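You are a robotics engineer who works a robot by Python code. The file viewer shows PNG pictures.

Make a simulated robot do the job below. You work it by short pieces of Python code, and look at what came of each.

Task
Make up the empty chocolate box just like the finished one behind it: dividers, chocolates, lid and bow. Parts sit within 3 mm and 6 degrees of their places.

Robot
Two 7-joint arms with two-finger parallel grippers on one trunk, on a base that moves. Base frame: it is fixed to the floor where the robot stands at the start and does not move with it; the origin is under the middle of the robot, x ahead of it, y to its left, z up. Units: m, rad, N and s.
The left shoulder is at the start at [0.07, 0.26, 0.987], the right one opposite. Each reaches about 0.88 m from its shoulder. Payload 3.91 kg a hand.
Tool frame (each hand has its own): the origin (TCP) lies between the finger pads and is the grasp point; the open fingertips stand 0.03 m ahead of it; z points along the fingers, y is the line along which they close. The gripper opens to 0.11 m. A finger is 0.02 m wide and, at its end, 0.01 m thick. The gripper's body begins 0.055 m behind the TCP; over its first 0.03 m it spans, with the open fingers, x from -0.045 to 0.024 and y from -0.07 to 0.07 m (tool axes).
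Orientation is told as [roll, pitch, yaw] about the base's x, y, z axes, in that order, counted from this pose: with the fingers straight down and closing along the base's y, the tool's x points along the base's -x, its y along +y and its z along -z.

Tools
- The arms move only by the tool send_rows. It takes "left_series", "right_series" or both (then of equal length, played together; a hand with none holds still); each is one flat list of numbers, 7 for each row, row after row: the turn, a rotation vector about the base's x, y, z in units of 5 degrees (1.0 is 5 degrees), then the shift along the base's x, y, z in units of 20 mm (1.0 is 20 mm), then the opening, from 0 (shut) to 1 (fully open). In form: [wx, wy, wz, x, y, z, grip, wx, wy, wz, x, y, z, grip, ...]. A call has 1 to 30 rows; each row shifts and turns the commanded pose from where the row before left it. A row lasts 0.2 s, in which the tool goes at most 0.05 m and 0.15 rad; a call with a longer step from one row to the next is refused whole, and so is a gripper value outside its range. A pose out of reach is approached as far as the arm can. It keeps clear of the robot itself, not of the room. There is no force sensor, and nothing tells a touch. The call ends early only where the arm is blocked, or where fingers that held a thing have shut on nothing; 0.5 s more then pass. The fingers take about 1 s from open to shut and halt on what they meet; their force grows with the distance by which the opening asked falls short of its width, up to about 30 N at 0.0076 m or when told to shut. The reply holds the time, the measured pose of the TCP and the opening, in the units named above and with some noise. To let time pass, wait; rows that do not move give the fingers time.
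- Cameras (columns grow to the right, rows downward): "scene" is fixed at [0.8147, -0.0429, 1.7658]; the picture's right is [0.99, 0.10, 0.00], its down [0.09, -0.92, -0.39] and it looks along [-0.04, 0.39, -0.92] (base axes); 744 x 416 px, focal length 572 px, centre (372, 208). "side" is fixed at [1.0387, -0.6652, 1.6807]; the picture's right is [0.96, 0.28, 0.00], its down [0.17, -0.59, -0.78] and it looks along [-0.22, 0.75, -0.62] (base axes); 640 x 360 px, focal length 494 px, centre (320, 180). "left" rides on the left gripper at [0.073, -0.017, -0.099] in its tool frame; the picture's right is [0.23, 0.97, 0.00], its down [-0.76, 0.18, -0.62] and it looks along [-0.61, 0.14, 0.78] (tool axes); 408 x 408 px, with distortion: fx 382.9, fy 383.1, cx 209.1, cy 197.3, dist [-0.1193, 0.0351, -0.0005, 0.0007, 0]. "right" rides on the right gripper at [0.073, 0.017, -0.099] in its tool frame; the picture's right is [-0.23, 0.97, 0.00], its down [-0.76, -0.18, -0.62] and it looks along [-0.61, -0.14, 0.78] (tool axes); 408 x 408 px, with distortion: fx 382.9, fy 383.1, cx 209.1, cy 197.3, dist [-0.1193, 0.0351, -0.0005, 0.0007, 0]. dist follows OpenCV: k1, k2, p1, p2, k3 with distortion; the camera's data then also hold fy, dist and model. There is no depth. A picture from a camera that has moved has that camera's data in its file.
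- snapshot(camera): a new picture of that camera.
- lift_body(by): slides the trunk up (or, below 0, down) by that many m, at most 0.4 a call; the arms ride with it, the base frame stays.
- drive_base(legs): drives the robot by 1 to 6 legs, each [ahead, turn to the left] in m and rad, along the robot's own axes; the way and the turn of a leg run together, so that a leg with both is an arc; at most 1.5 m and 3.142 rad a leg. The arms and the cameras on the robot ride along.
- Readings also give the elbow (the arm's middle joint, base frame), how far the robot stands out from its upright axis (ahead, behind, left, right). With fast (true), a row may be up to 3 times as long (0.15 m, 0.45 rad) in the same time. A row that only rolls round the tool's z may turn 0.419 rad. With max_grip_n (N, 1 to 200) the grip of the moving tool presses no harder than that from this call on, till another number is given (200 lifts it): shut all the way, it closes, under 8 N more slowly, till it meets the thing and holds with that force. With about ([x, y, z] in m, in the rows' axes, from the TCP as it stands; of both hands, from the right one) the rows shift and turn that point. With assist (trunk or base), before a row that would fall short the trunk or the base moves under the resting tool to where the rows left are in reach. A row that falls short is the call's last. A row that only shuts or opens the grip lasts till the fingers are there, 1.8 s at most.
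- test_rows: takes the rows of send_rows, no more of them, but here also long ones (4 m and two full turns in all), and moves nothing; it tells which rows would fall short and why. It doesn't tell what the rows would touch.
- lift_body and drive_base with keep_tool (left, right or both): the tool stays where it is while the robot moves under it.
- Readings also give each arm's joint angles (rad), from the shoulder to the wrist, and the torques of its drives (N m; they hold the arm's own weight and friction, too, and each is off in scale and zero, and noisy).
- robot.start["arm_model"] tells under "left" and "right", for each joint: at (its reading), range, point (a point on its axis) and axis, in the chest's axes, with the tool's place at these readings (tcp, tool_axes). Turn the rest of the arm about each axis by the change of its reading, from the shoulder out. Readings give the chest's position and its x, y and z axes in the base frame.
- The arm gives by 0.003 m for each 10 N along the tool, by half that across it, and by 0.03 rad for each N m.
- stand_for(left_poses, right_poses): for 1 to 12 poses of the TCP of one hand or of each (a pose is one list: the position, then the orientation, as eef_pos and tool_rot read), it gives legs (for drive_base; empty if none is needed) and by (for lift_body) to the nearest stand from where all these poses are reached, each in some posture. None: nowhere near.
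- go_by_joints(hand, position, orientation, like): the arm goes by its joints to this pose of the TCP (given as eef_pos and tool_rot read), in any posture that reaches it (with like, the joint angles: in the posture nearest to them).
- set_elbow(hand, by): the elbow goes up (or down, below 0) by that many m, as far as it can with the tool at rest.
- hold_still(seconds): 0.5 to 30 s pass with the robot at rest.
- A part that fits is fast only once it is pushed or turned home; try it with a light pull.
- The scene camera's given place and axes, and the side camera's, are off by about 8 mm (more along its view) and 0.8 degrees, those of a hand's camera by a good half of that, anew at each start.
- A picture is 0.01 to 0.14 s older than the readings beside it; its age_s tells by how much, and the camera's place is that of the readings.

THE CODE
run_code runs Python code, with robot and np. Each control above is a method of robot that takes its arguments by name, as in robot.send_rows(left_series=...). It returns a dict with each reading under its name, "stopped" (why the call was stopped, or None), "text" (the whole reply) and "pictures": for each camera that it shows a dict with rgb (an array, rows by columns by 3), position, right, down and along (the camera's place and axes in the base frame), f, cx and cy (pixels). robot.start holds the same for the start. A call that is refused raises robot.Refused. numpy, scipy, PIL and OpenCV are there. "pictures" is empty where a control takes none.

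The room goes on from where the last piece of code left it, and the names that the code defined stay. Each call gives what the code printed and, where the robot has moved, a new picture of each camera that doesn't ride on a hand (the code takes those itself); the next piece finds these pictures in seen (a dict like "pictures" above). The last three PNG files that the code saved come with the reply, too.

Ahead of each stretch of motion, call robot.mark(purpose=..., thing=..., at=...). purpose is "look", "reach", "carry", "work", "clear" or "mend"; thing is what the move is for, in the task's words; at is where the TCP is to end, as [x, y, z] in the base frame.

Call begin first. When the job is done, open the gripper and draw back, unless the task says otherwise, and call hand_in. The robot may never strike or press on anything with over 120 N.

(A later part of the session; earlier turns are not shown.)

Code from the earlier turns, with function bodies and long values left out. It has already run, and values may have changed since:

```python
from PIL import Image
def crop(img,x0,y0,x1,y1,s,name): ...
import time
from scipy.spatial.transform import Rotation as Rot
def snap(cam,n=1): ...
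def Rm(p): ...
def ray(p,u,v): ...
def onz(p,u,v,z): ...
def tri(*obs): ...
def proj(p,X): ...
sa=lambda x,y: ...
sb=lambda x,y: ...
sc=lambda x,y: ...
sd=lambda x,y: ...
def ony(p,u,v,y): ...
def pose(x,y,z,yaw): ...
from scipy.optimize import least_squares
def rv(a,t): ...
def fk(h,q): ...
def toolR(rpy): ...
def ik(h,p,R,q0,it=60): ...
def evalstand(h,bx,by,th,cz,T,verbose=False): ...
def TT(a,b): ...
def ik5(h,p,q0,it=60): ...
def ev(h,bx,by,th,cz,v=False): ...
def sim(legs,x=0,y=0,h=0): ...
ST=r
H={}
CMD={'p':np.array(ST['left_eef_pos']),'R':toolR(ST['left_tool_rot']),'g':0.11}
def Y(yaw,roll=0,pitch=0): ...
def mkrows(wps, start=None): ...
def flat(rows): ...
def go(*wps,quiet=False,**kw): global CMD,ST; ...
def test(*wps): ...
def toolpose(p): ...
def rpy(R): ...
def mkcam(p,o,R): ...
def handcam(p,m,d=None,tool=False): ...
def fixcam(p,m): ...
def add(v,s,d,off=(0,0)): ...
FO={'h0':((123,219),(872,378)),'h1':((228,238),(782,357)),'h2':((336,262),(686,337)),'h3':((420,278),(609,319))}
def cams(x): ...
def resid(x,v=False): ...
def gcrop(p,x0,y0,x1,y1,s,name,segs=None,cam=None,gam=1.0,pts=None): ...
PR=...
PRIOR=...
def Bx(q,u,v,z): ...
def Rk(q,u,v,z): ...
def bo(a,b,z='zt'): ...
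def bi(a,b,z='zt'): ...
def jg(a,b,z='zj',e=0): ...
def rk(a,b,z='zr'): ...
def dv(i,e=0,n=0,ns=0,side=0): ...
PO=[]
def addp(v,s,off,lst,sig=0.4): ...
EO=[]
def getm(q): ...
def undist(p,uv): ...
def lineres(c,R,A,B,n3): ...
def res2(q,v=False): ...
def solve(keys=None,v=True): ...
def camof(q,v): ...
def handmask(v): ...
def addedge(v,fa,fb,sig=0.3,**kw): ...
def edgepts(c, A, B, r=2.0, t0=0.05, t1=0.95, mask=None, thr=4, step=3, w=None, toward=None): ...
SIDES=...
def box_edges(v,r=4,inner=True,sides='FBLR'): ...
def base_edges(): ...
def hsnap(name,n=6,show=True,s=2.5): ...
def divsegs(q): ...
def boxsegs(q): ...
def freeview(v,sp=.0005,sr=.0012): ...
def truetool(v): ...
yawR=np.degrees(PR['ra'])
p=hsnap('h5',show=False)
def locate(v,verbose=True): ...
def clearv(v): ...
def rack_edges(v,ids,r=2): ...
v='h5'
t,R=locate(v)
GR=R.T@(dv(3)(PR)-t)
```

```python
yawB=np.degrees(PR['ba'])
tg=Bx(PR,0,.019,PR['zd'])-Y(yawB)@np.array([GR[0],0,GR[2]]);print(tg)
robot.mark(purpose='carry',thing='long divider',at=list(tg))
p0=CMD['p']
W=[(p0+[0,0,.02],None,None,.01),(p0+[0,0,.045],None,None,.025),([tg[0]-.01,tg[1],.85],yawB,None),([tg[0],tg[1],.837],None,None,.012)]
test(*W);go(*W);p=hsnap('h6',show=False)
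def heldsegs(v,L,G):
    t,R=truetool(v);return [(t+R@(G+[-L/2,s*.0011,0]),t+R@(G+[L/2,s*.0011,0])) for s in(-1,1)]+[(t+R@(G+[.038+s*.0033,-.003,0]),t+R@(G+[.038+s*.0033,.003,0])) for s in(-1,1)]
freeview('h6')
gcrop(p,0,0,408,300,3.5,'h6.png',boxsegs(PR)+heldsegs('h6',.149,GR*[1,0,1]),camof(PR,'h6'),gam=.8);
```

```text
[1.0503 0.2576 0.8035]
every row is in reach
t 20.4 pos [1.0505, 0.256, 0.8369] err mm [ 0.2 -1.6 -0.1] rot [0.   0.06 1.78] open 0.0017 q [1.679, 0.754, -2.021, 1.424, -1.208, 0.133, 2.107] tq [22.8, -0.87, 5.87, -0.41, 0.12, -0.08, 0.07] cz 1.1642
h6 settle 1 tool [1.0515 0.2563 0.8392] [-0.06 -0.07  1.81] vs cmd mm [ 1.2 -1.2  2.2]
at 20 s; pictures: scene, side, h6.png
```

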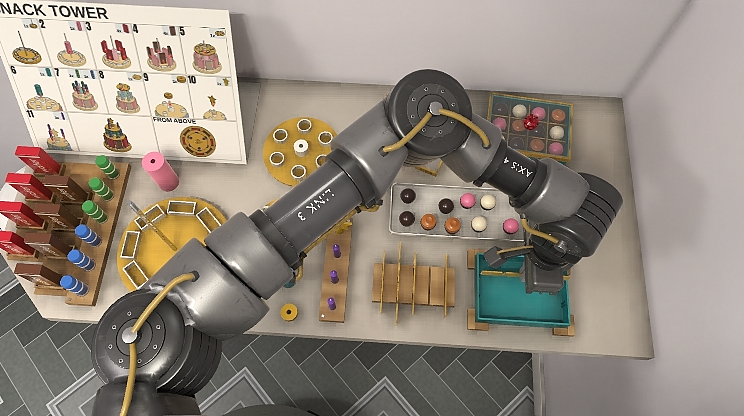

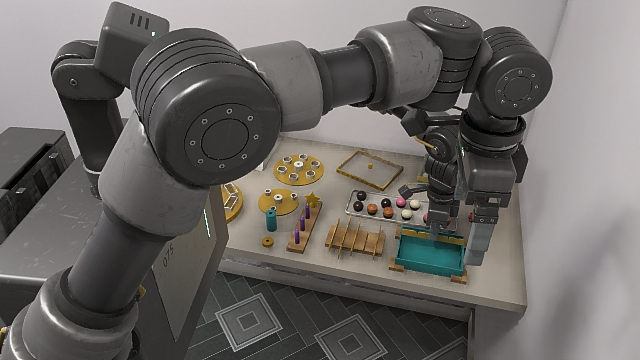

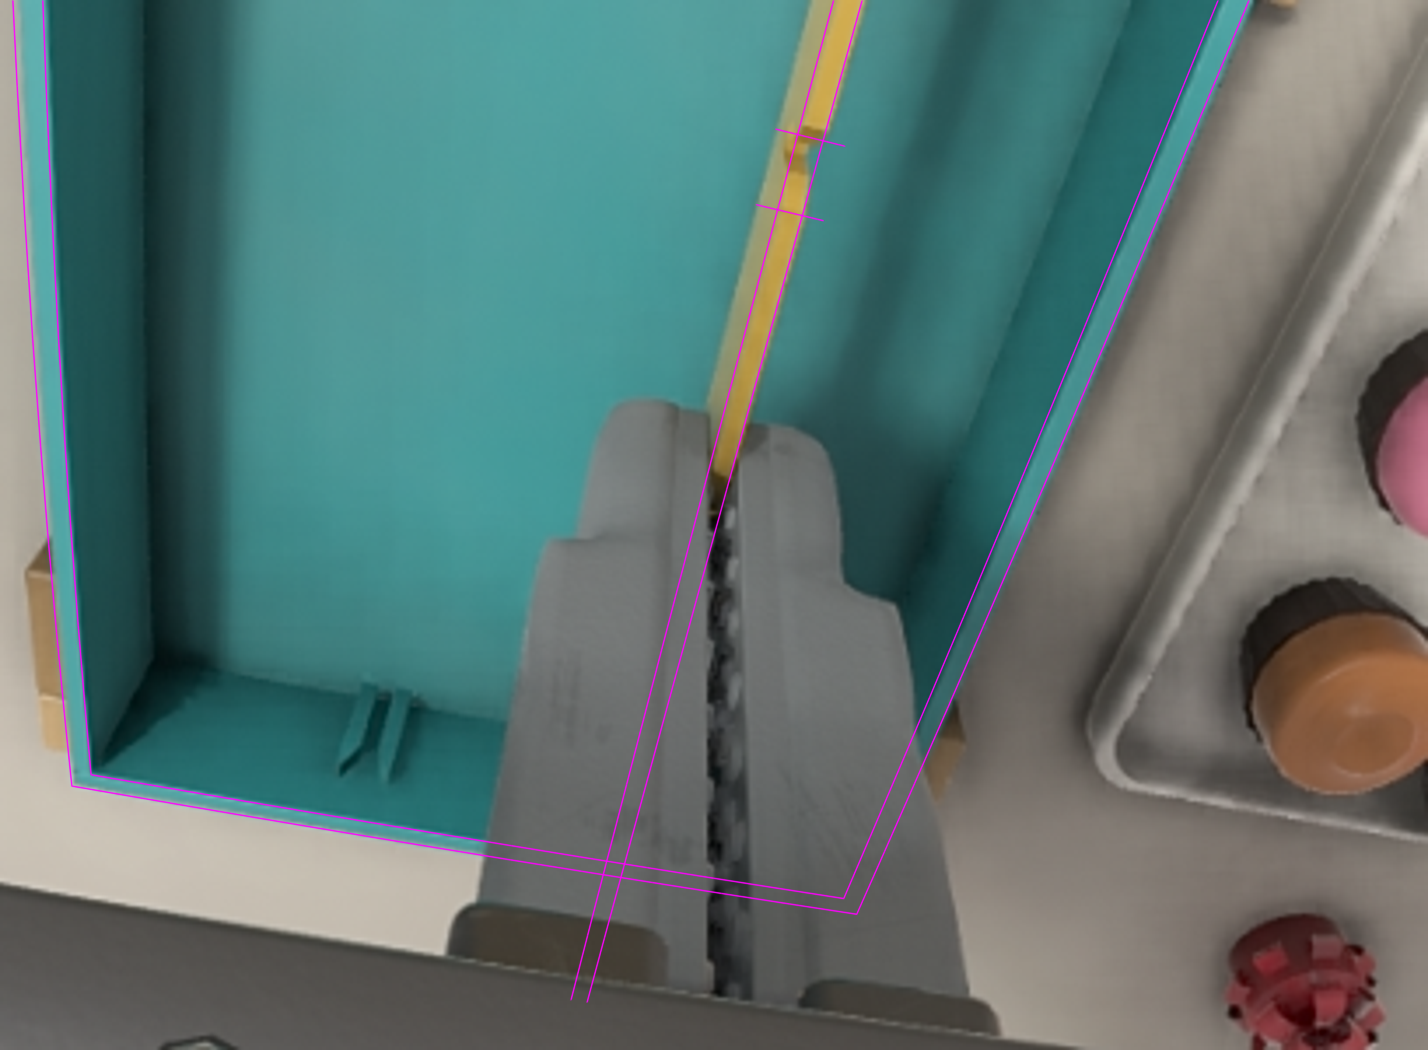

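```python
def floor_edges(v,sides='FBR',r=3):
    for k in sides:
        a,b,o=SIDES[k];addedge(v,bi(*a,'zf'),bi(*b,'zf'),r=r,thr=3,sig=.6)
v='h6';box_edges(v,r=3);locate(v,False);clearv(v);box_edges(v,r=2);floor_edges(v);locate(v)
t0=time.time();solve(v=False);print(time.time()-t0)
def show(keys): print(', '.join(f'{k}={PR[k]*1000:.1f}' for k in keys.split()))
show('bx by ba BL BW wt zt zf z0 zd rx ry ra LL LS m0 m1 m2 m3 m4 m5 fz')
t,R=locate('h5');GR=R.T@(dv(3)(PR)-t);print(GR)
t,R=locate(v)
def inbox(X): return rv([0,0,1],-PR['ba'])@(X-[PR['bx'],PR['by'],0])
for e in(-1,0,1): print(inbox(t+R@(GR*[1,0,1]+[e*.0745,0,.02])))
c=camof(PR,v)
def onplane(c,uv,P0,n): o,d=ray(c,*uv);return o+d*((P0-o)@n)/(d@n)
ex=np.array([np.cos(PR['ba']),np.sin(PR['ba']),0])
for uv in[(338,772),(388,784),(364,739),(381,749),(378,685),(396,689)]: print(inbox(onplane(c,np.array(uv)/3.5,Bx(PR,.073,0,0),ex)))
```

```text
edges [(51, -0.33), (81, 0.4), (41, -0.3), (56, 0.19), (12, -0.05), (22, 0.05), (67, -0.19), (38, 0.34), (13, -0.1)]
h6 true tool [1.0514 0.2557 0.8379] [-0.04 -0.    1.89] vs cmd [ 1.  -1.9  0.9] vs prior [ 0.3 -0.5 -0.1 -0.3  0.   1.8]
3.721318244934082
bx=1050.0, by=238.8, ba=33.6, BL=157.5, BW=120.0, wt=3.0, zt=790.4, zf=763.0, z0=760.2, zd=783.0, rx=861.6, ry=232.5, ra=34.9, LL=148.2, LS=111.4, m0=-1.6, m1=1.5, m2=4.9, m3=-0.5, m4=16.3, m5=0.3, fz=29.5
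edges [(44, -0.04), (6, 0.41), (5, 0.41), (12, -0.11), (8, -0.28), (11, -0.12), (6, 0.23), (78, 0.16), (75, 0.01), (71, 0.01), (65, -0.05), (41, 0.03), (41, 0.01), (12, 0.12), (41, -0.06), (35, -0.04)]
h5 true tool [0.8898 0.2323 0.8036] [  0.18  -0.14 -88.35] vs cmd [ 0.7 -0.7  0.4] vs prior [-0.2  0.1 -0.3  1.6 -0.4  0.4]
[ 0.0006 -0.0003  0.0206]
edges [(51, -0.31), (81, 0.35), (41, -0.31), (56, 0.25), (12, -0.05), (22, 0.02), (67, -0.14), (38, 0.19), (13, 0.09)]
h6 true tool [1.0512 0.256  0.8381] [-0.04 -0.    1.84] vs cmd [ 0.8 -1.5  1.1] vs prior [ 0.2 -0.1  0.1 -0.3  0.1  0.9]
[0.0756 0.017  0.7976]
[0.0011 0.0171 0.7976]
[-0.0734  0.0172  0.7976]
[ 0.073  -0.0225  0.7841]
[ 0.073  -0.0149  0.7848]
[ 0.073  -0.0202  0.7759]
[ 0.073  -0.0173  0.7775]
[ 0.073  -0.0206  0.7626]
[ 0.073  -0.0177  0.7628]
at 20 s; pictures: none, as the robot has not moved
```

```python
ct=handcam(H['h6'],getm(PR)[:6],tool=True)
for uv in[(809,2),(759,200),(708,403)]: print(onplane(ct,np.array(uv)/3.5,np.array([0,-.0011,0]),np.array([0,1,0])))
go((CMD['p']+[-.0011,.0018,-.0135],None,None,.007))
def boxview(v,L=None,extra=None,floor='FBR',gam=.8):
    p=hsnap(v,show=False);freeview(v);box_edges(v,r=4);locate(v,False);clearv(v);box_edges(v,r=2);floor_edges(v,floor)
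    if extra: extra(v)
    t,R=locate(v);sg=boxsegs(PR)
    if L:
        for e in(-1,0,1): print('held top',(inbox(t+R@(GR*[1,0,1]+[e*L/2,0,0]))*1000).round(1))
        sg+=heldsegs(v,L,GR*[1,0,1])
    gcrop(p,0,0,408,300,3,v+'.png',sg,camof(PR,v),gam=gam);return t,R
boxview('h7',.149);
```

```text
[ 0.0491 -0.0011  0.039 ]
[ 0.0304 -0.0011  0.0377]
[ 0.0083 -0.0011  0.0365]
t 21.4 pos [1.0486, 0.2581, 0.8246] err mm [-0.6 -1.3  1.1] rot [0.06 0.06 1.78] open 0.0017 q [1.649, 0.752, -2.021, 1.41, -1.187, 0.119, 2.094] tq [23.47, -1.11, 5.95, 0.09, 0.03, -0.03, 0.05] cz 1.1642
h7 settle 1 tool [1.0499 0.2581 0.8241] [-0.01 -0.06  1.78] vs cmd mm [ 0.7 -1.2  0.6]
edges [(40, 0.09), (51, -0.09), (59, 0.07), (15, -0.05), (25, 0.03), (74, -0.39), (47, 0.04), (15, -0.1)]
h7 true tool [1.0504 0.2576 0.8246] [-0.01 -0.02  1.79] vs cmd [ 1.2 -1.7  1.1] vs prior [ 1.1 -0.5  0.2 -0.5 -0.3  0.3]
held top [ 74.9  18.6 804. ]
held top [  0.4  18.8 804. ]
held top [-74.1  18.9 804. ]
at 21 s; pictures: scene, side, h7.png
```

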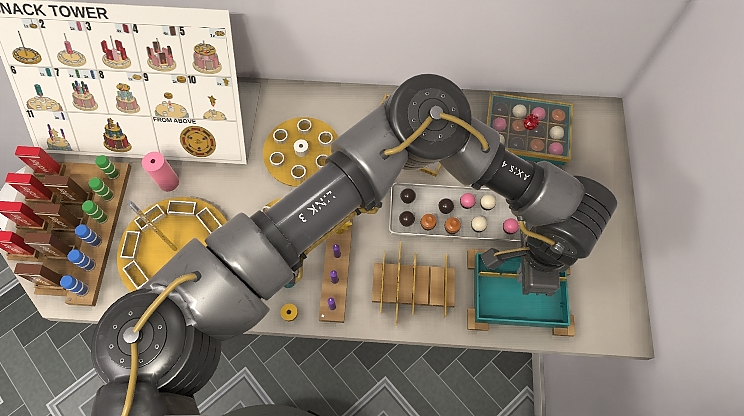

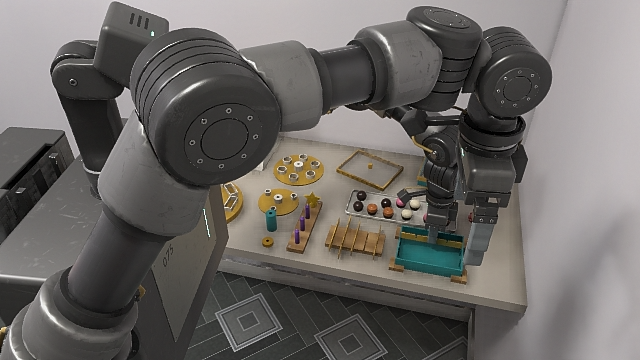

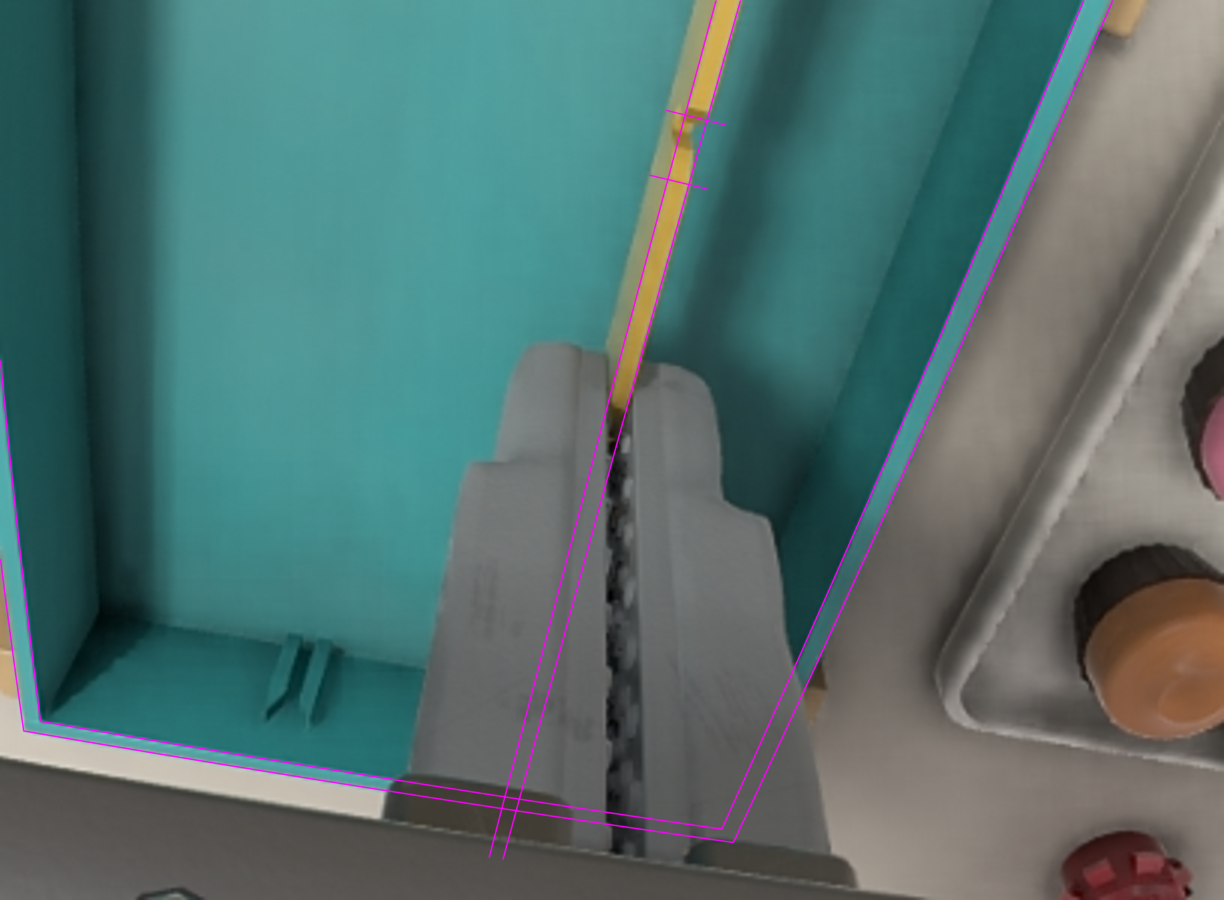

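```python
go((CMD['p']+[-.0003,.0002,-.016],None,None,.006),(CMD['p']+[-.0003,.0002,-.023],None,None,.0035))
boxview('h8',.149);
```

```text
t 22.6 pos [1.0484, 0.2594, 0.8008] err mm [-0.5 -0.2  0.3] rot [0.06 0.06 1.78] open 0.0017 q [1.6, 0.744, -2.021, 1.379, -1.15, 0.101, 2.08] tq [23.18, -0.6, 6.03, -0.19, 0.13, -0.02, 0.01] cz 1.1641
h8 settle 1 tool [1.05   0.2592 0.8015] [ 0.04 -0.06  1.81] vs cmd mm [ 1.1 -0.4  1. ]
edges [(47, 0.29), (64, -0.19), (46, -0.18), (49, -0.17), (9, -0.3)]
h8 true tool [1.0479 0.2579 0.8018] [ 0.04 -0.    1.8 ] vs cmd [-1.  -1.7  1.3] vs prior [-1.3 -1.4  0.6 -0.1 -0.1  0.2]
held top [ 72.5  18.9 781.2]
held top [ -2.   19.1 781.2]
held top [-76.5  19.2 781.2]
at 23 s; pictures: scene, side, h8.png
```

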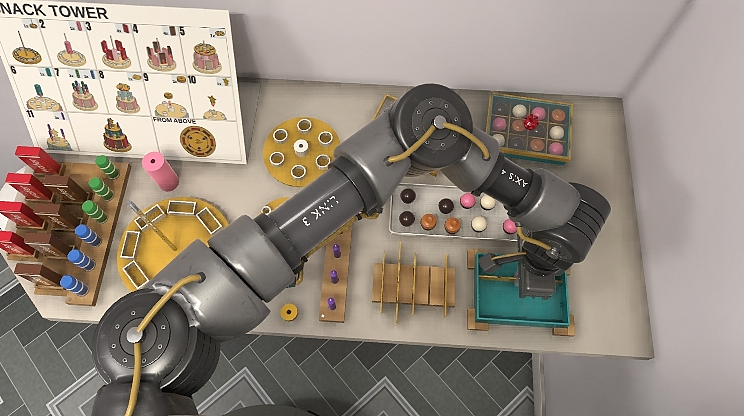

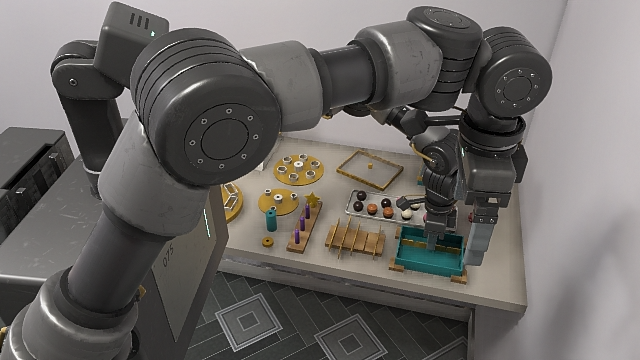

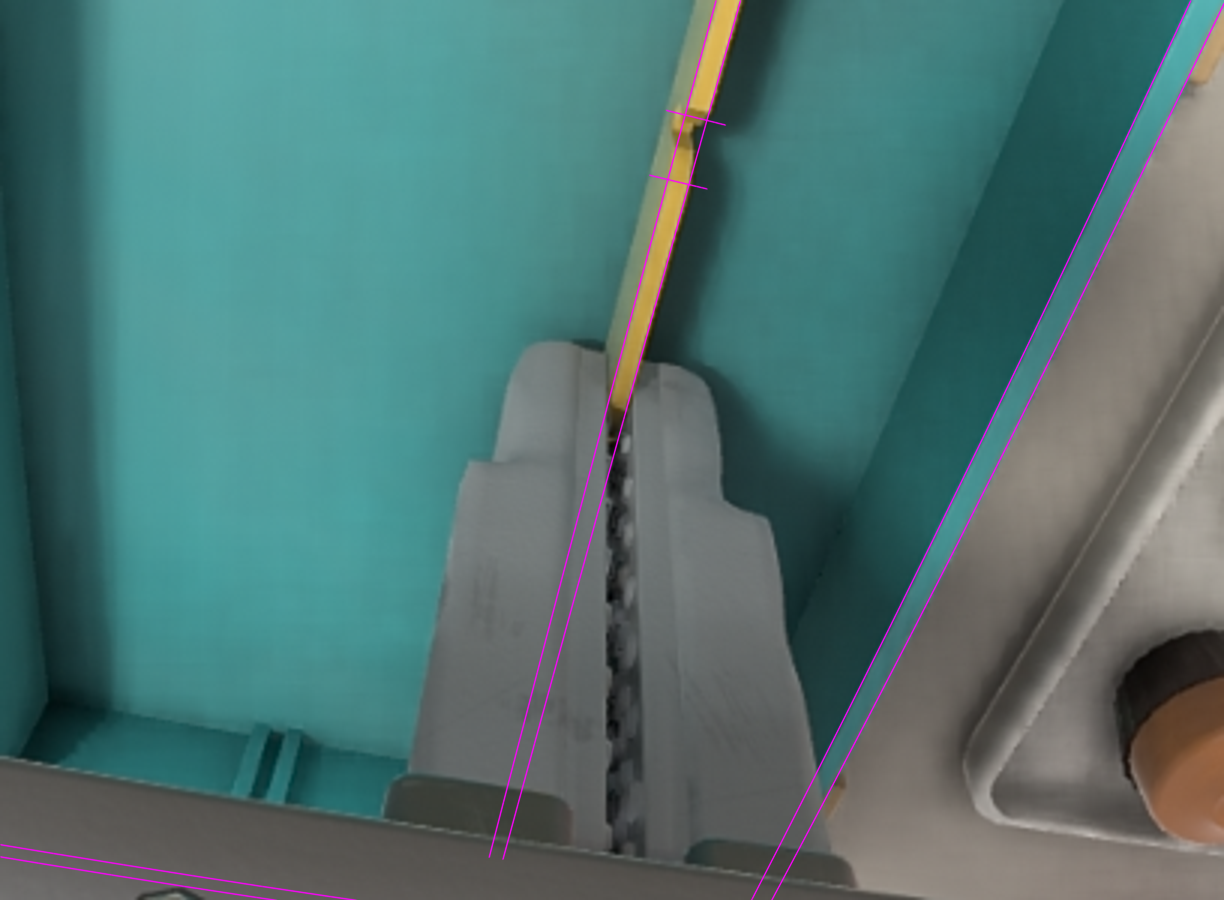

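```python
def ribpt(s,row=-1): return lambda q:Bx(q,.073,row*.019+s*.0015,q['zf'])
c=camof(PR,'h7');print(proj(c,np.array([bi(1,-1,'zf')(PR),ribpt(-1)(PR),ribpt(1)(PR)]))*3)
c=camof(PR,'h8');print(proj(c,np.array([bi(1,-1,'zf')(PR),ribpt(-1)(PR),ribpt(1)(PR)]))*3)
robot.mark(purpose='work',thing='long divider',at=list(CMD['p']+[0,0,-.0015]))
go((CMD['p']+[0,0,-.0015],None,None))
p=hsnap('h9',show=False)
Image.fromarray(np.vstack([np.hstack([gcrop(H[v],0,180,140,280,4,None,gam=.7),gcrop(H[v],190,0,290,100,4,None,gam=.7)]) for v in('h7','h8','h9')])).save('a.png')
```

```text
[[ 97.5507 612.5954]
 [300.4399 636.7285]
 [317.0692 639.5991]]
[[ 49.8778 711.7237]
 [269.4547 737.4089]
 [287.5025 740.3694]]
t 23.1 pos [1.0488, 0.2586, 0.8006] err mm [-0.1 -1.   1.6] rot [ 0.06 -0.06  1.78] open 0.0017 q [1.599, 0.744, -2.021, 1.377, -1.148, 0.099, 2.08] tq [22.34, 0.2, 6.18, 0.06, 0.15, -0.04, 0.11] cz 1.1642
h9 settle 1 tool [1.0503 0.2591 0.8009] [ 0.07 -0.11  1.81] vs cmd mm [ 1.4 -0.4  1.9]
at 23 s; pictures: scene, side, a.png
```

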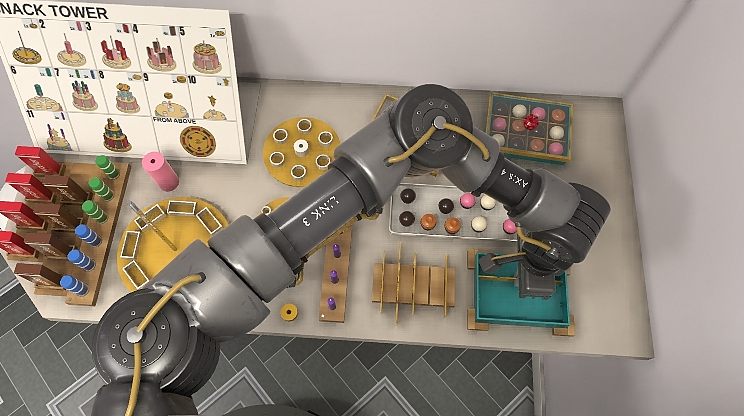

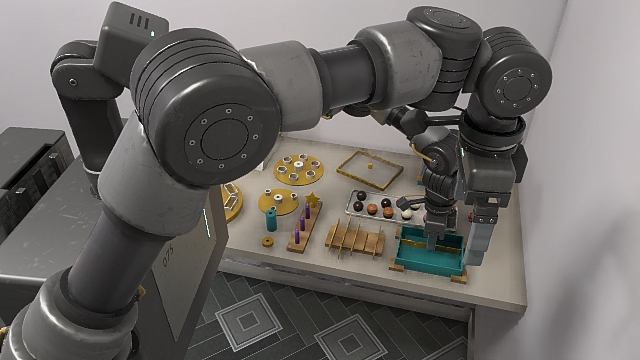

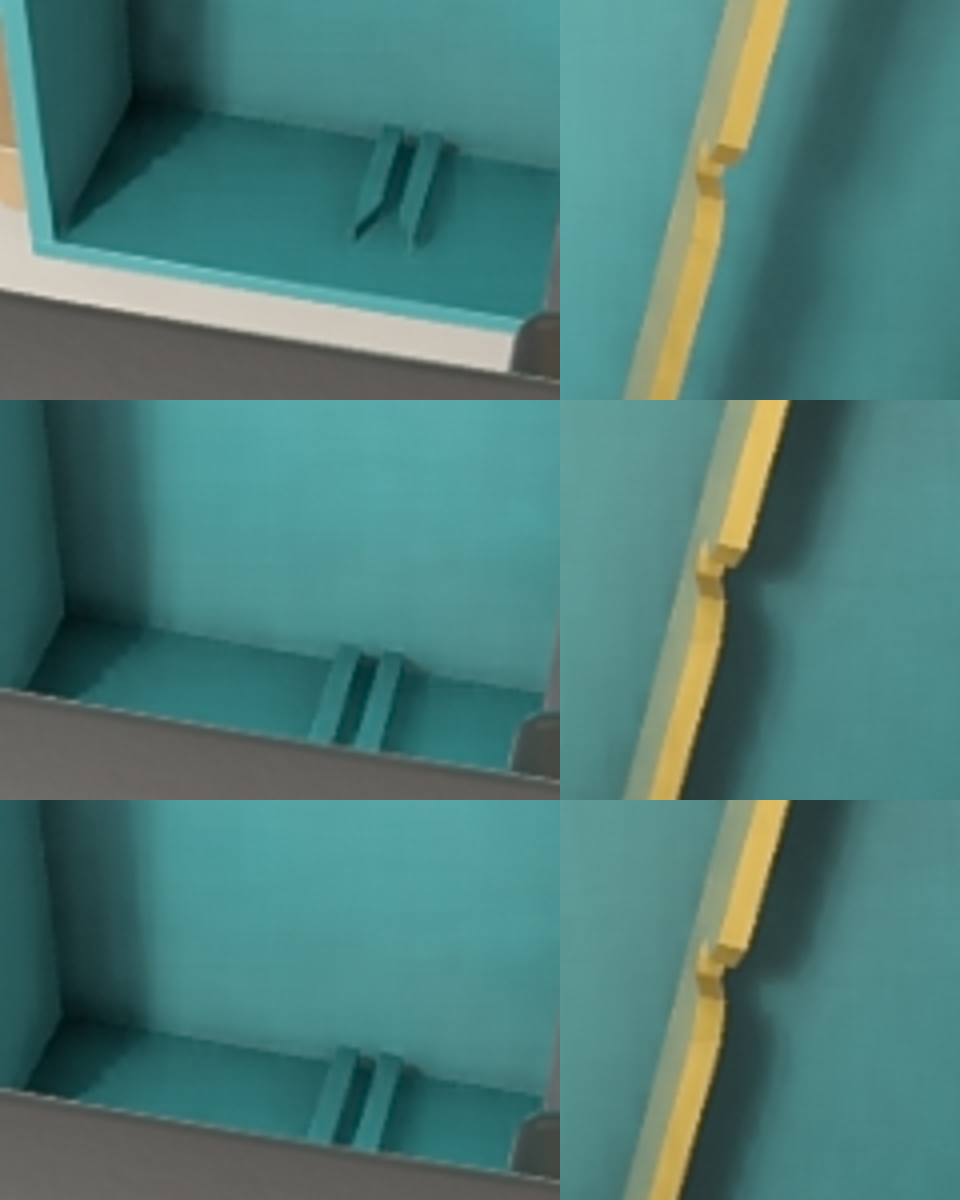

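```python
robot.mark(purpose='clear',thing='long divider',at=[1.045,.258,.84])
go((None,None,.016),(CMD['p']+[0,0,.016],None,None,.016),([1.04,.258,.845],None,None,.03))
v='h10';boxview(v)
c=dv(1)(PR);yawR=np.degrees(PR['ra'])
robot.mark(purpose='reach',thing='second long divider',at=[c[0],c[1],.803])
W=[([c[0]+.015,c[1],.845],yawR-90,None),([c[0]-.0005,c[1]+.0005,.82],None,None,.015)]
test(*W);go(*W)
def rackview(v,ids):
    p=hsnap(v,show=False);freeview(v);rack_edges(v,ids,r=5);locate(v,False);clearv(v)
    # coarse search across the dividers
    rack_edges(v,ids,r=3)
    for i in ids:
        c=camof(PR,v);s=1 if dv(i)(PR)[0]>c['position'][0] else -1
        addedge(v,dv(i,-1,side=s),dv(i,1,side=s),r=6,w=(0,1,-1),toward=(-s,0,0))
    locate(v,False);clearv(v);rack_edges(v,ids);box_edges(v,r=2);t,R=locate(v)
    gcrop(p,0,0,408,300,3,v+'.png',divsegs(PR),camof(PR,v),gam=.8);return t,R
t,R=rackview('h11',(0,1,2,4));print(R.T@(dv(1)(PR)-t))
```

```text
t 24.5 pos [1.0389, 0.2569, 0.8469] err mm [-1.1 -1.1  1.9] rot [ 0.06 -0.23  1.83] open 0.0164 q [1.691, 0.787, -2.012, 1.484, -1.22, 0.113, 2.126] tq [22.33, -1.65, 5.97, -0.58, 0.0, 0.1, 0.08] cz 1.1652
h10 settle 1 tool [1.0395 0.2571 0.8455] [-0.   -0.17  1.86] vs cmd mm [-0.5 -0.9  0.5]
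edges [(54, -0.29), (75, 0.34), (28, -0.48), (44, 0.33), (7, -0.08), (21, 0.07), (66, -0.11), (40, 0.25), (14, -0.13)]
h10 true tool [1.0404 0.2564 0.8461] [ 0.   -0.22  1.86] vs cmd [ 0.4 -1.6  1.1] vs prior [ 1.2 -0.5 -0.1 -0.4 -0.3  0.3]
every row is in reach
t 27.8 pos [0.8331, 0.2319, 0.8206] err mm [ 0.  -0.   0.6] rot [  0.11   0.17 -88.24] open 0.0164 q [1.745, 1.182, -2.164, 2.258, -1.189, -0.218, 0.873] tq [14.04, -2.2, 5.38, 2.37, 0.02, -0.04, 0.11] cz 1.1662
h11 settle 1 tool [0.8335 0.2303 0.8208] [  0.1    0.12 -88.2 ] vs cmd mm [ 0.4 -1.7  0.8]
edges [(16, -0.39), (45, -0.04), (8, 0.04), (9, -0.09), (10, -0.17), (9, -0.07), (4, 1.29), (7, -0.05), (28, 0.11), (34, 0.1), (53, -0.01), (61, -0.17), (36, -0.01), (28, -0.01), (46, 0.16), (44, 0.18)]
h11 true tool [0.8327 0.2308 0.8204] [  0.11   0.18 -88.08] vs cmd [-0.4 -1.2  0.4] vs prior [-0.6 -0.3 -0.3  0.6 -0.   2.4]
[0.0005 0.0008 0.0375]
at 28 s; pictures: scene, side, h10.png, h11.png
```

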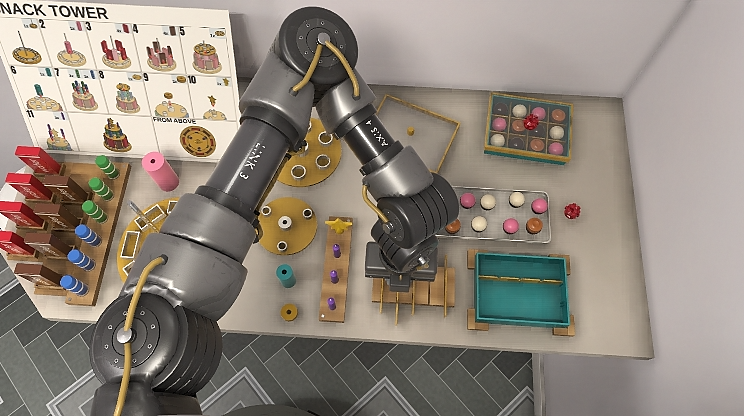

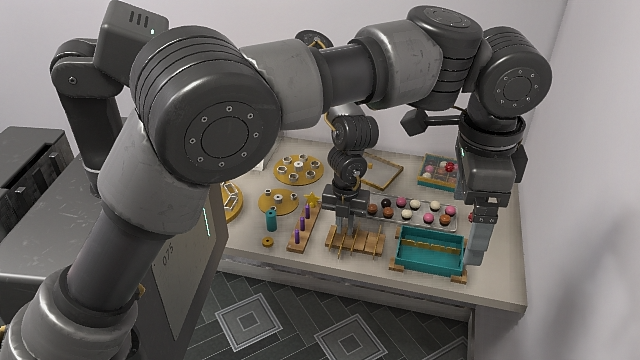

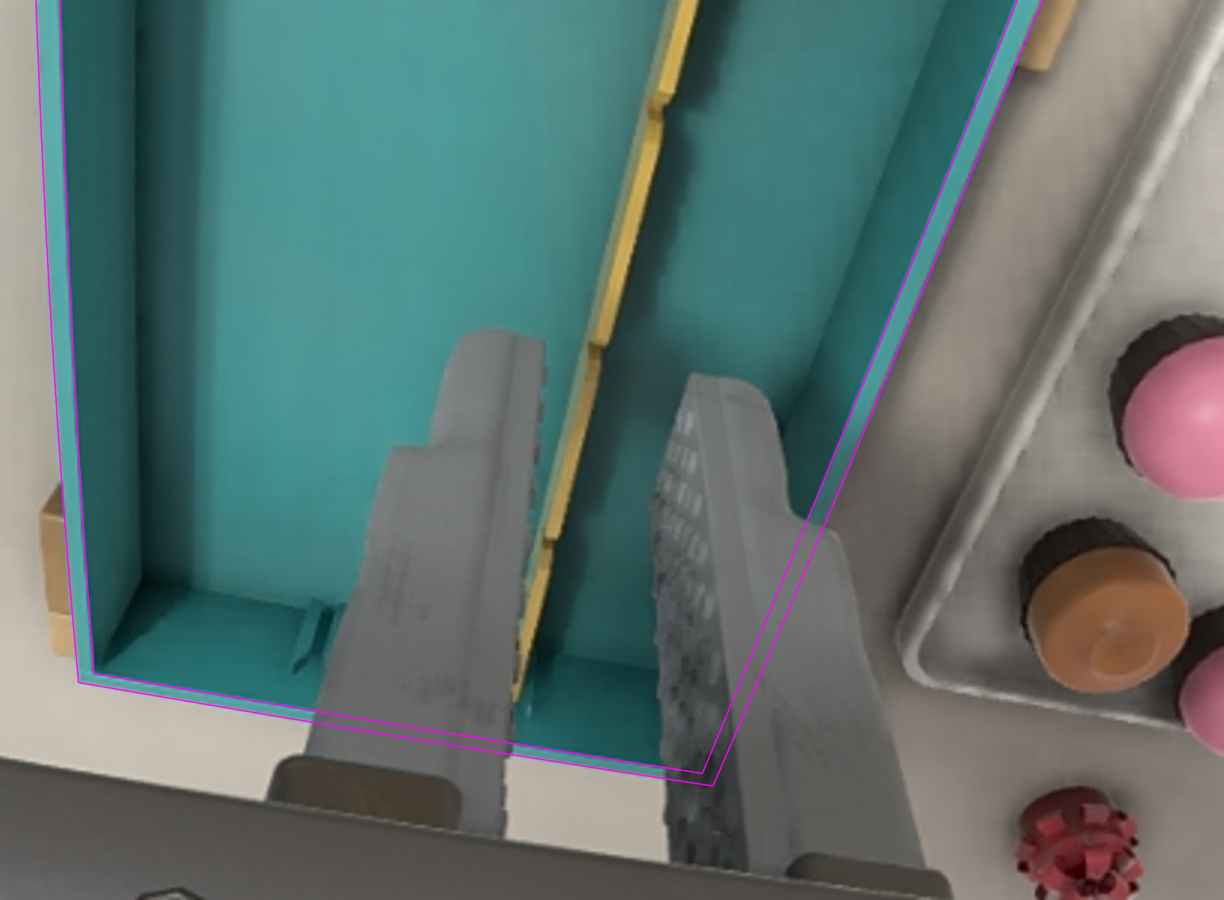

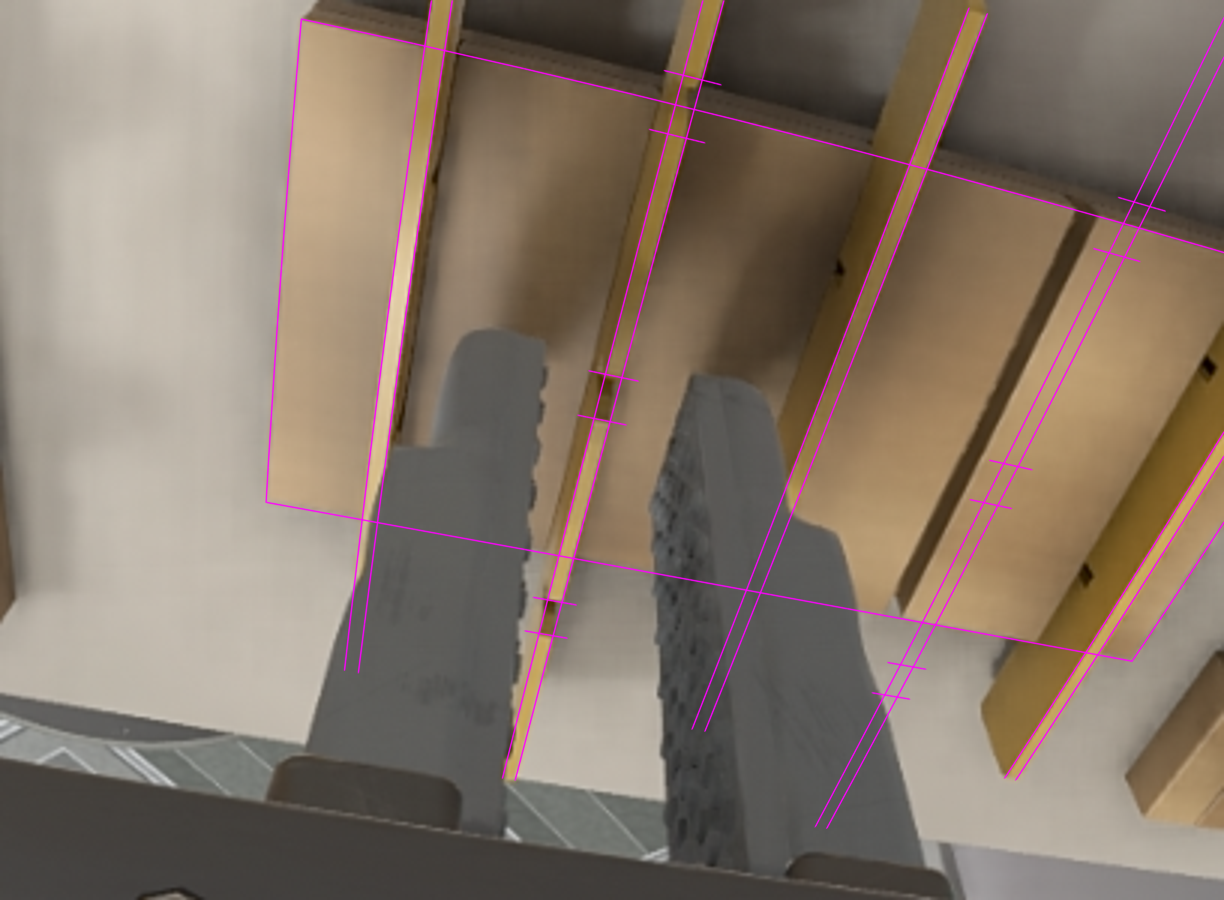

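```python
def grip_div(i,t,v,ids):
    global GR
    d=dv(i)(PR)+[0,0,.0207]-t
    go((CMD['p']+d,None,None,.009),(None,None,0))
    t,R=rackview(v,ids);GR=R.T@(dv(i)(PR)-t);print('GR',GR)
grip_div(1,t,'h12',(0,2))
assert ST['left_opening']>.0008
tg=Bx(PR,0,-.019,.7805)-Y(yawB)@np.array([GR[0],0,GR[2]]);print(tg)
robot.mark(purpose='carry',thing='second long divider',at=list(tg))
p0=CMD['p'];off=np.array([-.0009,.0015,0]);a=tg+off
W=[(p0+[0,0,.02],None,None,.01),(p0+[0,0,.045],None,None,.025),([a[0]-.01,a[1],.85],yawB+.1,None),([a[0],a[1],.834],None,None,.012)]
go(*W);t,R=boxview('h13',.149)
```

```text
t 29.2 pos [0.8328, 0.2327, 0.8029] err mm [-1.2  0.1 -0.3] rot [  0.     0.06 -88.12] open 0.0014 q [1.689, 1.173, -2.169, 2.224, -1.145, -0.253, 0.841] tq [12.96, -1.19, 4.85, 2.47, 0.11, -0.09, 0.03] cz 1.1661
h12 settle 1 tool [0.8338 0.2314 0.8031] [  0.05  -0.03 -88.1 ] vs cmd mm [-0.2 -1.3 -0.2]
edges [(9, -0.0), (47, -0.11), (7, 0.04), (9, 0.11), (8, -0.04), (11, 0.07), (10, 0.11), (5, -1.08), (72, -0.04), (66, 0.01), (40, 0.06), (36, 0.06)]
h12 true tool [0.8331 0.2314 0.8029] [  0.14  -0.04 -88.11] vs cmd [-0.8 -1.2 -0.4] vs prior [-0.2 -0.7 -0.1 -0.9 -2.   0.1]
GR [0.0001 0.0004 0.0199]
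[1.0507 0.2199 0.8004]
t 33.1 pos [1.0504, 0.2207, 0.8337] err mm [ 0.6 -0.7 -0.3] rot [-0.11  0.    1.95] open 0.0014 q [1.667, 0.717, -2.009, 1.499, -1.201, 0.099, 2.215] tq [22.37, -0.45, 5.89, -0.19, 0.15, -0.09, 0.06] cz 1.166
h13 settle 1 tool [1.0504 0.2201 0.8343] [-0.09 -0.1   1.82] vs cmd mm [ 0.6 -1.3  0.3]
edges [(56, -0.28), (85, 0.3), (47, 0.25), (72, -0.21), (71, -0.11), (78, -0.07)]
h13 true tool [1.0504 0.22   0.8349] [-0.11 -0.04  1.92] vs cmd [ 0.6 -1.4  0.9] vs prior [ 0.  -0.4  0.9 -0.1  0.1  0.6]
held top [ 74.2 -18.9 815. ]
held top [ -0.3 -18.9 815. ]
held top [-74.8 -18.9 814.9]
at 33 s; pictures: scene, side, h12.png, h13.png
```

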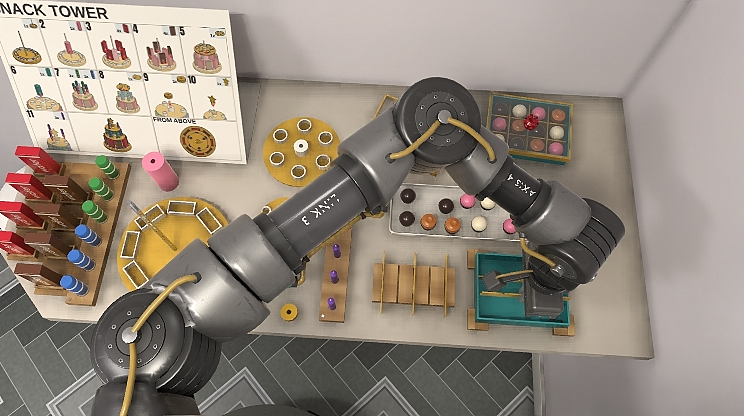

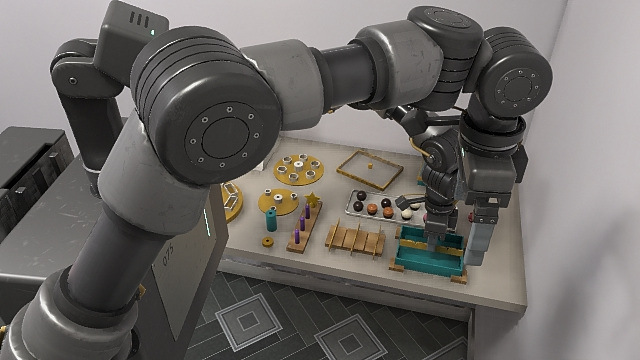

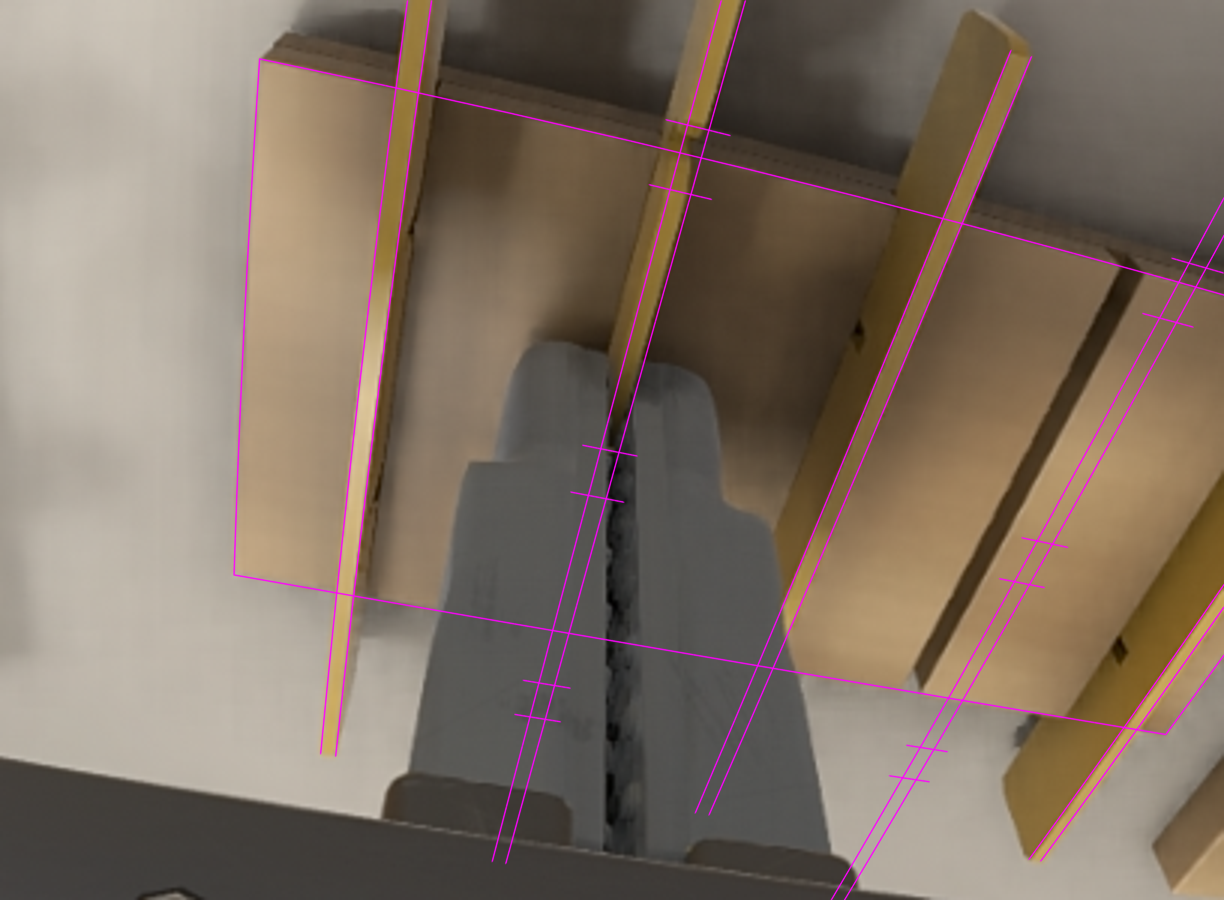

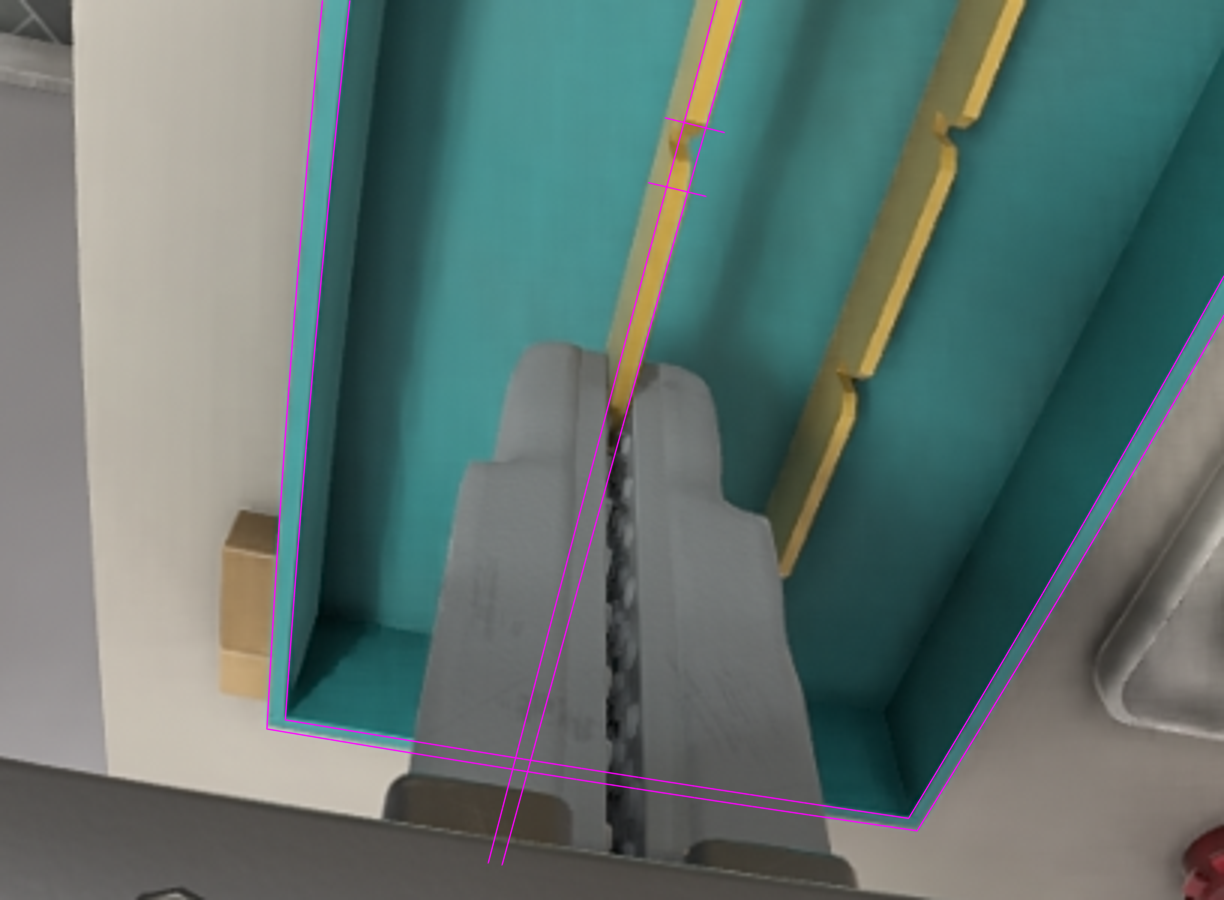

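```python
c=camof(PR,'h13')
for uv in[(970,124),(949,172),(868,374),(850,413),(783,575)]: print((inbox(onz(c,uv[0]/3,uv[1]/3,.7805))*1000).round(1))
c=camof(PR,'h10')
for uv in[(665,95),(601,344),(551,540)]: print((inbox(onz(c,uv[0]/3,uv[1]/3,.7805))*1000).round(1))
p0=CMD['p']
go((p0+[0,.0001,-.028],None,None,.007),(p0+[0,.0001,-.0357],None,None,.004))
boxview('h14',.149);
```

```text
[-41.3  19.8 780.5]
[-34.8  19.6 780.5]
[ -4.3  19.6 780.5]
[  2.5  19.3 780.5]
[ 33.6  19.2 780.5]
[-41.   19.2 780.5]
[ -2.9  19.1 780.5]
[ 35.1  19.  780.5]
t 34.8 pos [1.0502, 0.2207, 0.7989] err mm [ 0.4 -0.8  0.6] rot [-0.11  0.    1.95] open 0.0014 q [1.593, 0.703, -2.012, 1.45, -1.148, 0.07, 2.189] tq [20.76, 0.12, 4.76, 1.01, -0.06, 0.04, -0.02] cz 1.1661
h14 settle 1 tool [1.0506 0.2198 0.7997] [-0.09  0.07  1.94] vs cmd mm [ 0.8 -1.7  1.4]
edges [(69, -0.33), (79, 0.36), (33, 0.38), (47, -0.34), (85, -0.14), (70, -0.01)]
h14 true tool [1.0504 0.2202 0.8004] [-0.1   0.04  1.92] vs cmd [ 0.6 -1.2  2.1] vs prior [ 0.  -0.   1.1 -0.   0.2 -0.4]
held top [ 74.2 -18.6 780.4]
held top [ -0.3 -18.6 780.5]
held top [-74.8 -18.6 780.5]
at 35 s; pictures: scene, side, h14.png
```

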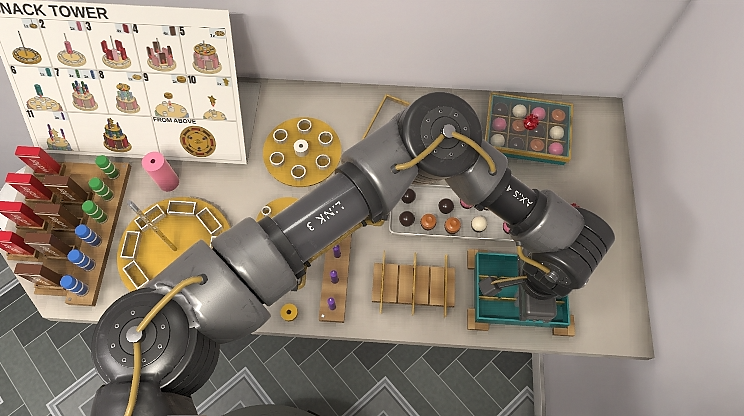

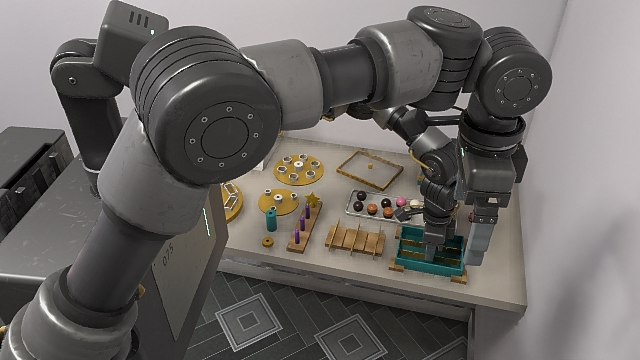

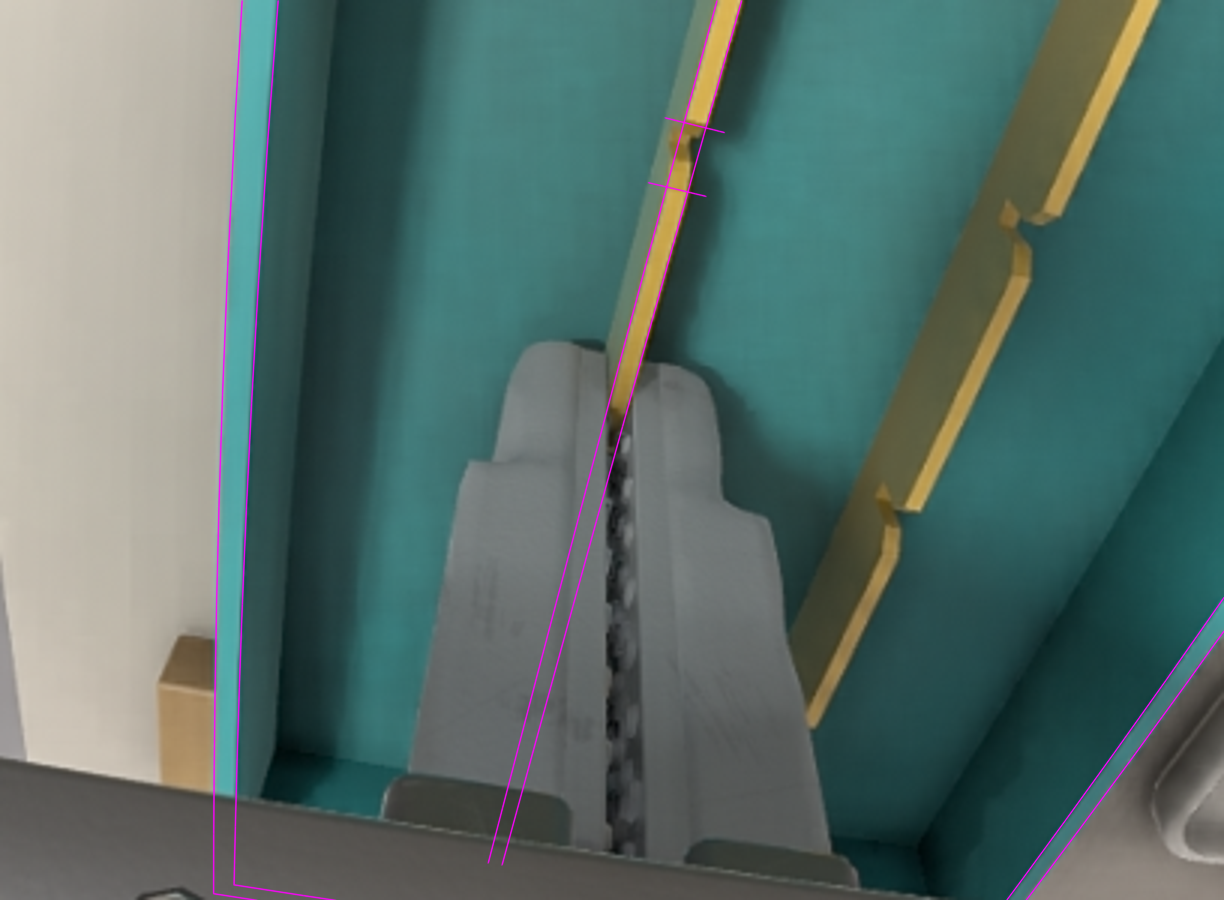

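```python
robot.mark(purpose='clear',thing='second long divider',at=[1.04,.222,.845])
go((None,None,.016),(CMD['p']+[0,0,.016],None,None,.016),([1.04,.222,.845],None,None,.03))
boxview('h15')
c=dv(4)(PR)
robot.mark(purpose='reach',thing='short divider',at=[c[0],c[1],.803])
W=[([c[0]+.01,c[1],.845],yawR-90,None),([c[0]-.0003,c[1]+.001,.82],None,None,.015)]
go(*W)
t,R=rackview('h16',(2,4));print(R.T@(dv(4)(PR)-t))
```

```text
t 36.4 pos [1.041, 0.2214, 0.8464] err mm [ 1.  -0.6  1.4] rot [-0.11  0.    1.95] open 0.0166 q [1.691, 0.747, -2.007, 1.559, -1.216, 0.094, 2.239] tq [22.52, -1.1, 6.72, 0.02, 0.12, 0.15, -0.03] cz 1.1668
h15 settle 1 tool [1.0391 0.2209 0.8454] [-0.06 -0.    2.  ] vs cmd mm [-0.9 -1.1  0.4]
edges [(51, -0.28), (52, 0.29), (48, 0.22), (59, -0.23), (12, -0.04), (12, 0.09), (46, -0.08), (57, -0.05), (9, -0.15)]
h15 true tool [1.04   0.2207 0.8457] [-0.11 -0.01  1.97] vs cmd [-0.  -1.3  0.7] vs prior [-0.  -0.5 -0.2 -0.3 -0.1 -0.2]
t 39.6 pos [0.9175, 0.2341, 0.8201] err mm [ 0.2 -1.2  0.1] rot [ -0.11  -0.29 -88.01] open 0.0166 q [1.738, 1.007, -2.14, 1.99, -1.141, -0.084, 0.798] tq [17.73, -1.79, 5.58, 1.54, 0.1, -0.07, 0.09] cz 1.1648
h16 settle 1 tool [0.9185 0.2356 0.8213] [  0.01  -0.11 -88.13] vs cmd mm [1.2 0.3 1.3]
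edges [(19, 0.44), (8, -0.41), (4, 0.64), (11, -0.04), (10, 0.12), (4, 0.24), (6, 0.18), (64, -0.13), (71, -0.03), (57, -0.06), (75, -0.14), (20, -0.34), (20, 0.03)]
h16 true tool [0.9172 0.2346 0.8208] [  0.19  -0.26 -88.05] vs cmd [-0.1 -0.7  0.8] vs prior [-0.8 -0.3  0.  -1.  -4.3  0.4]
[-0.0001  0.0002  0.0378]
at 40 s; pictures: scene, side, h15.png, h16.png
```

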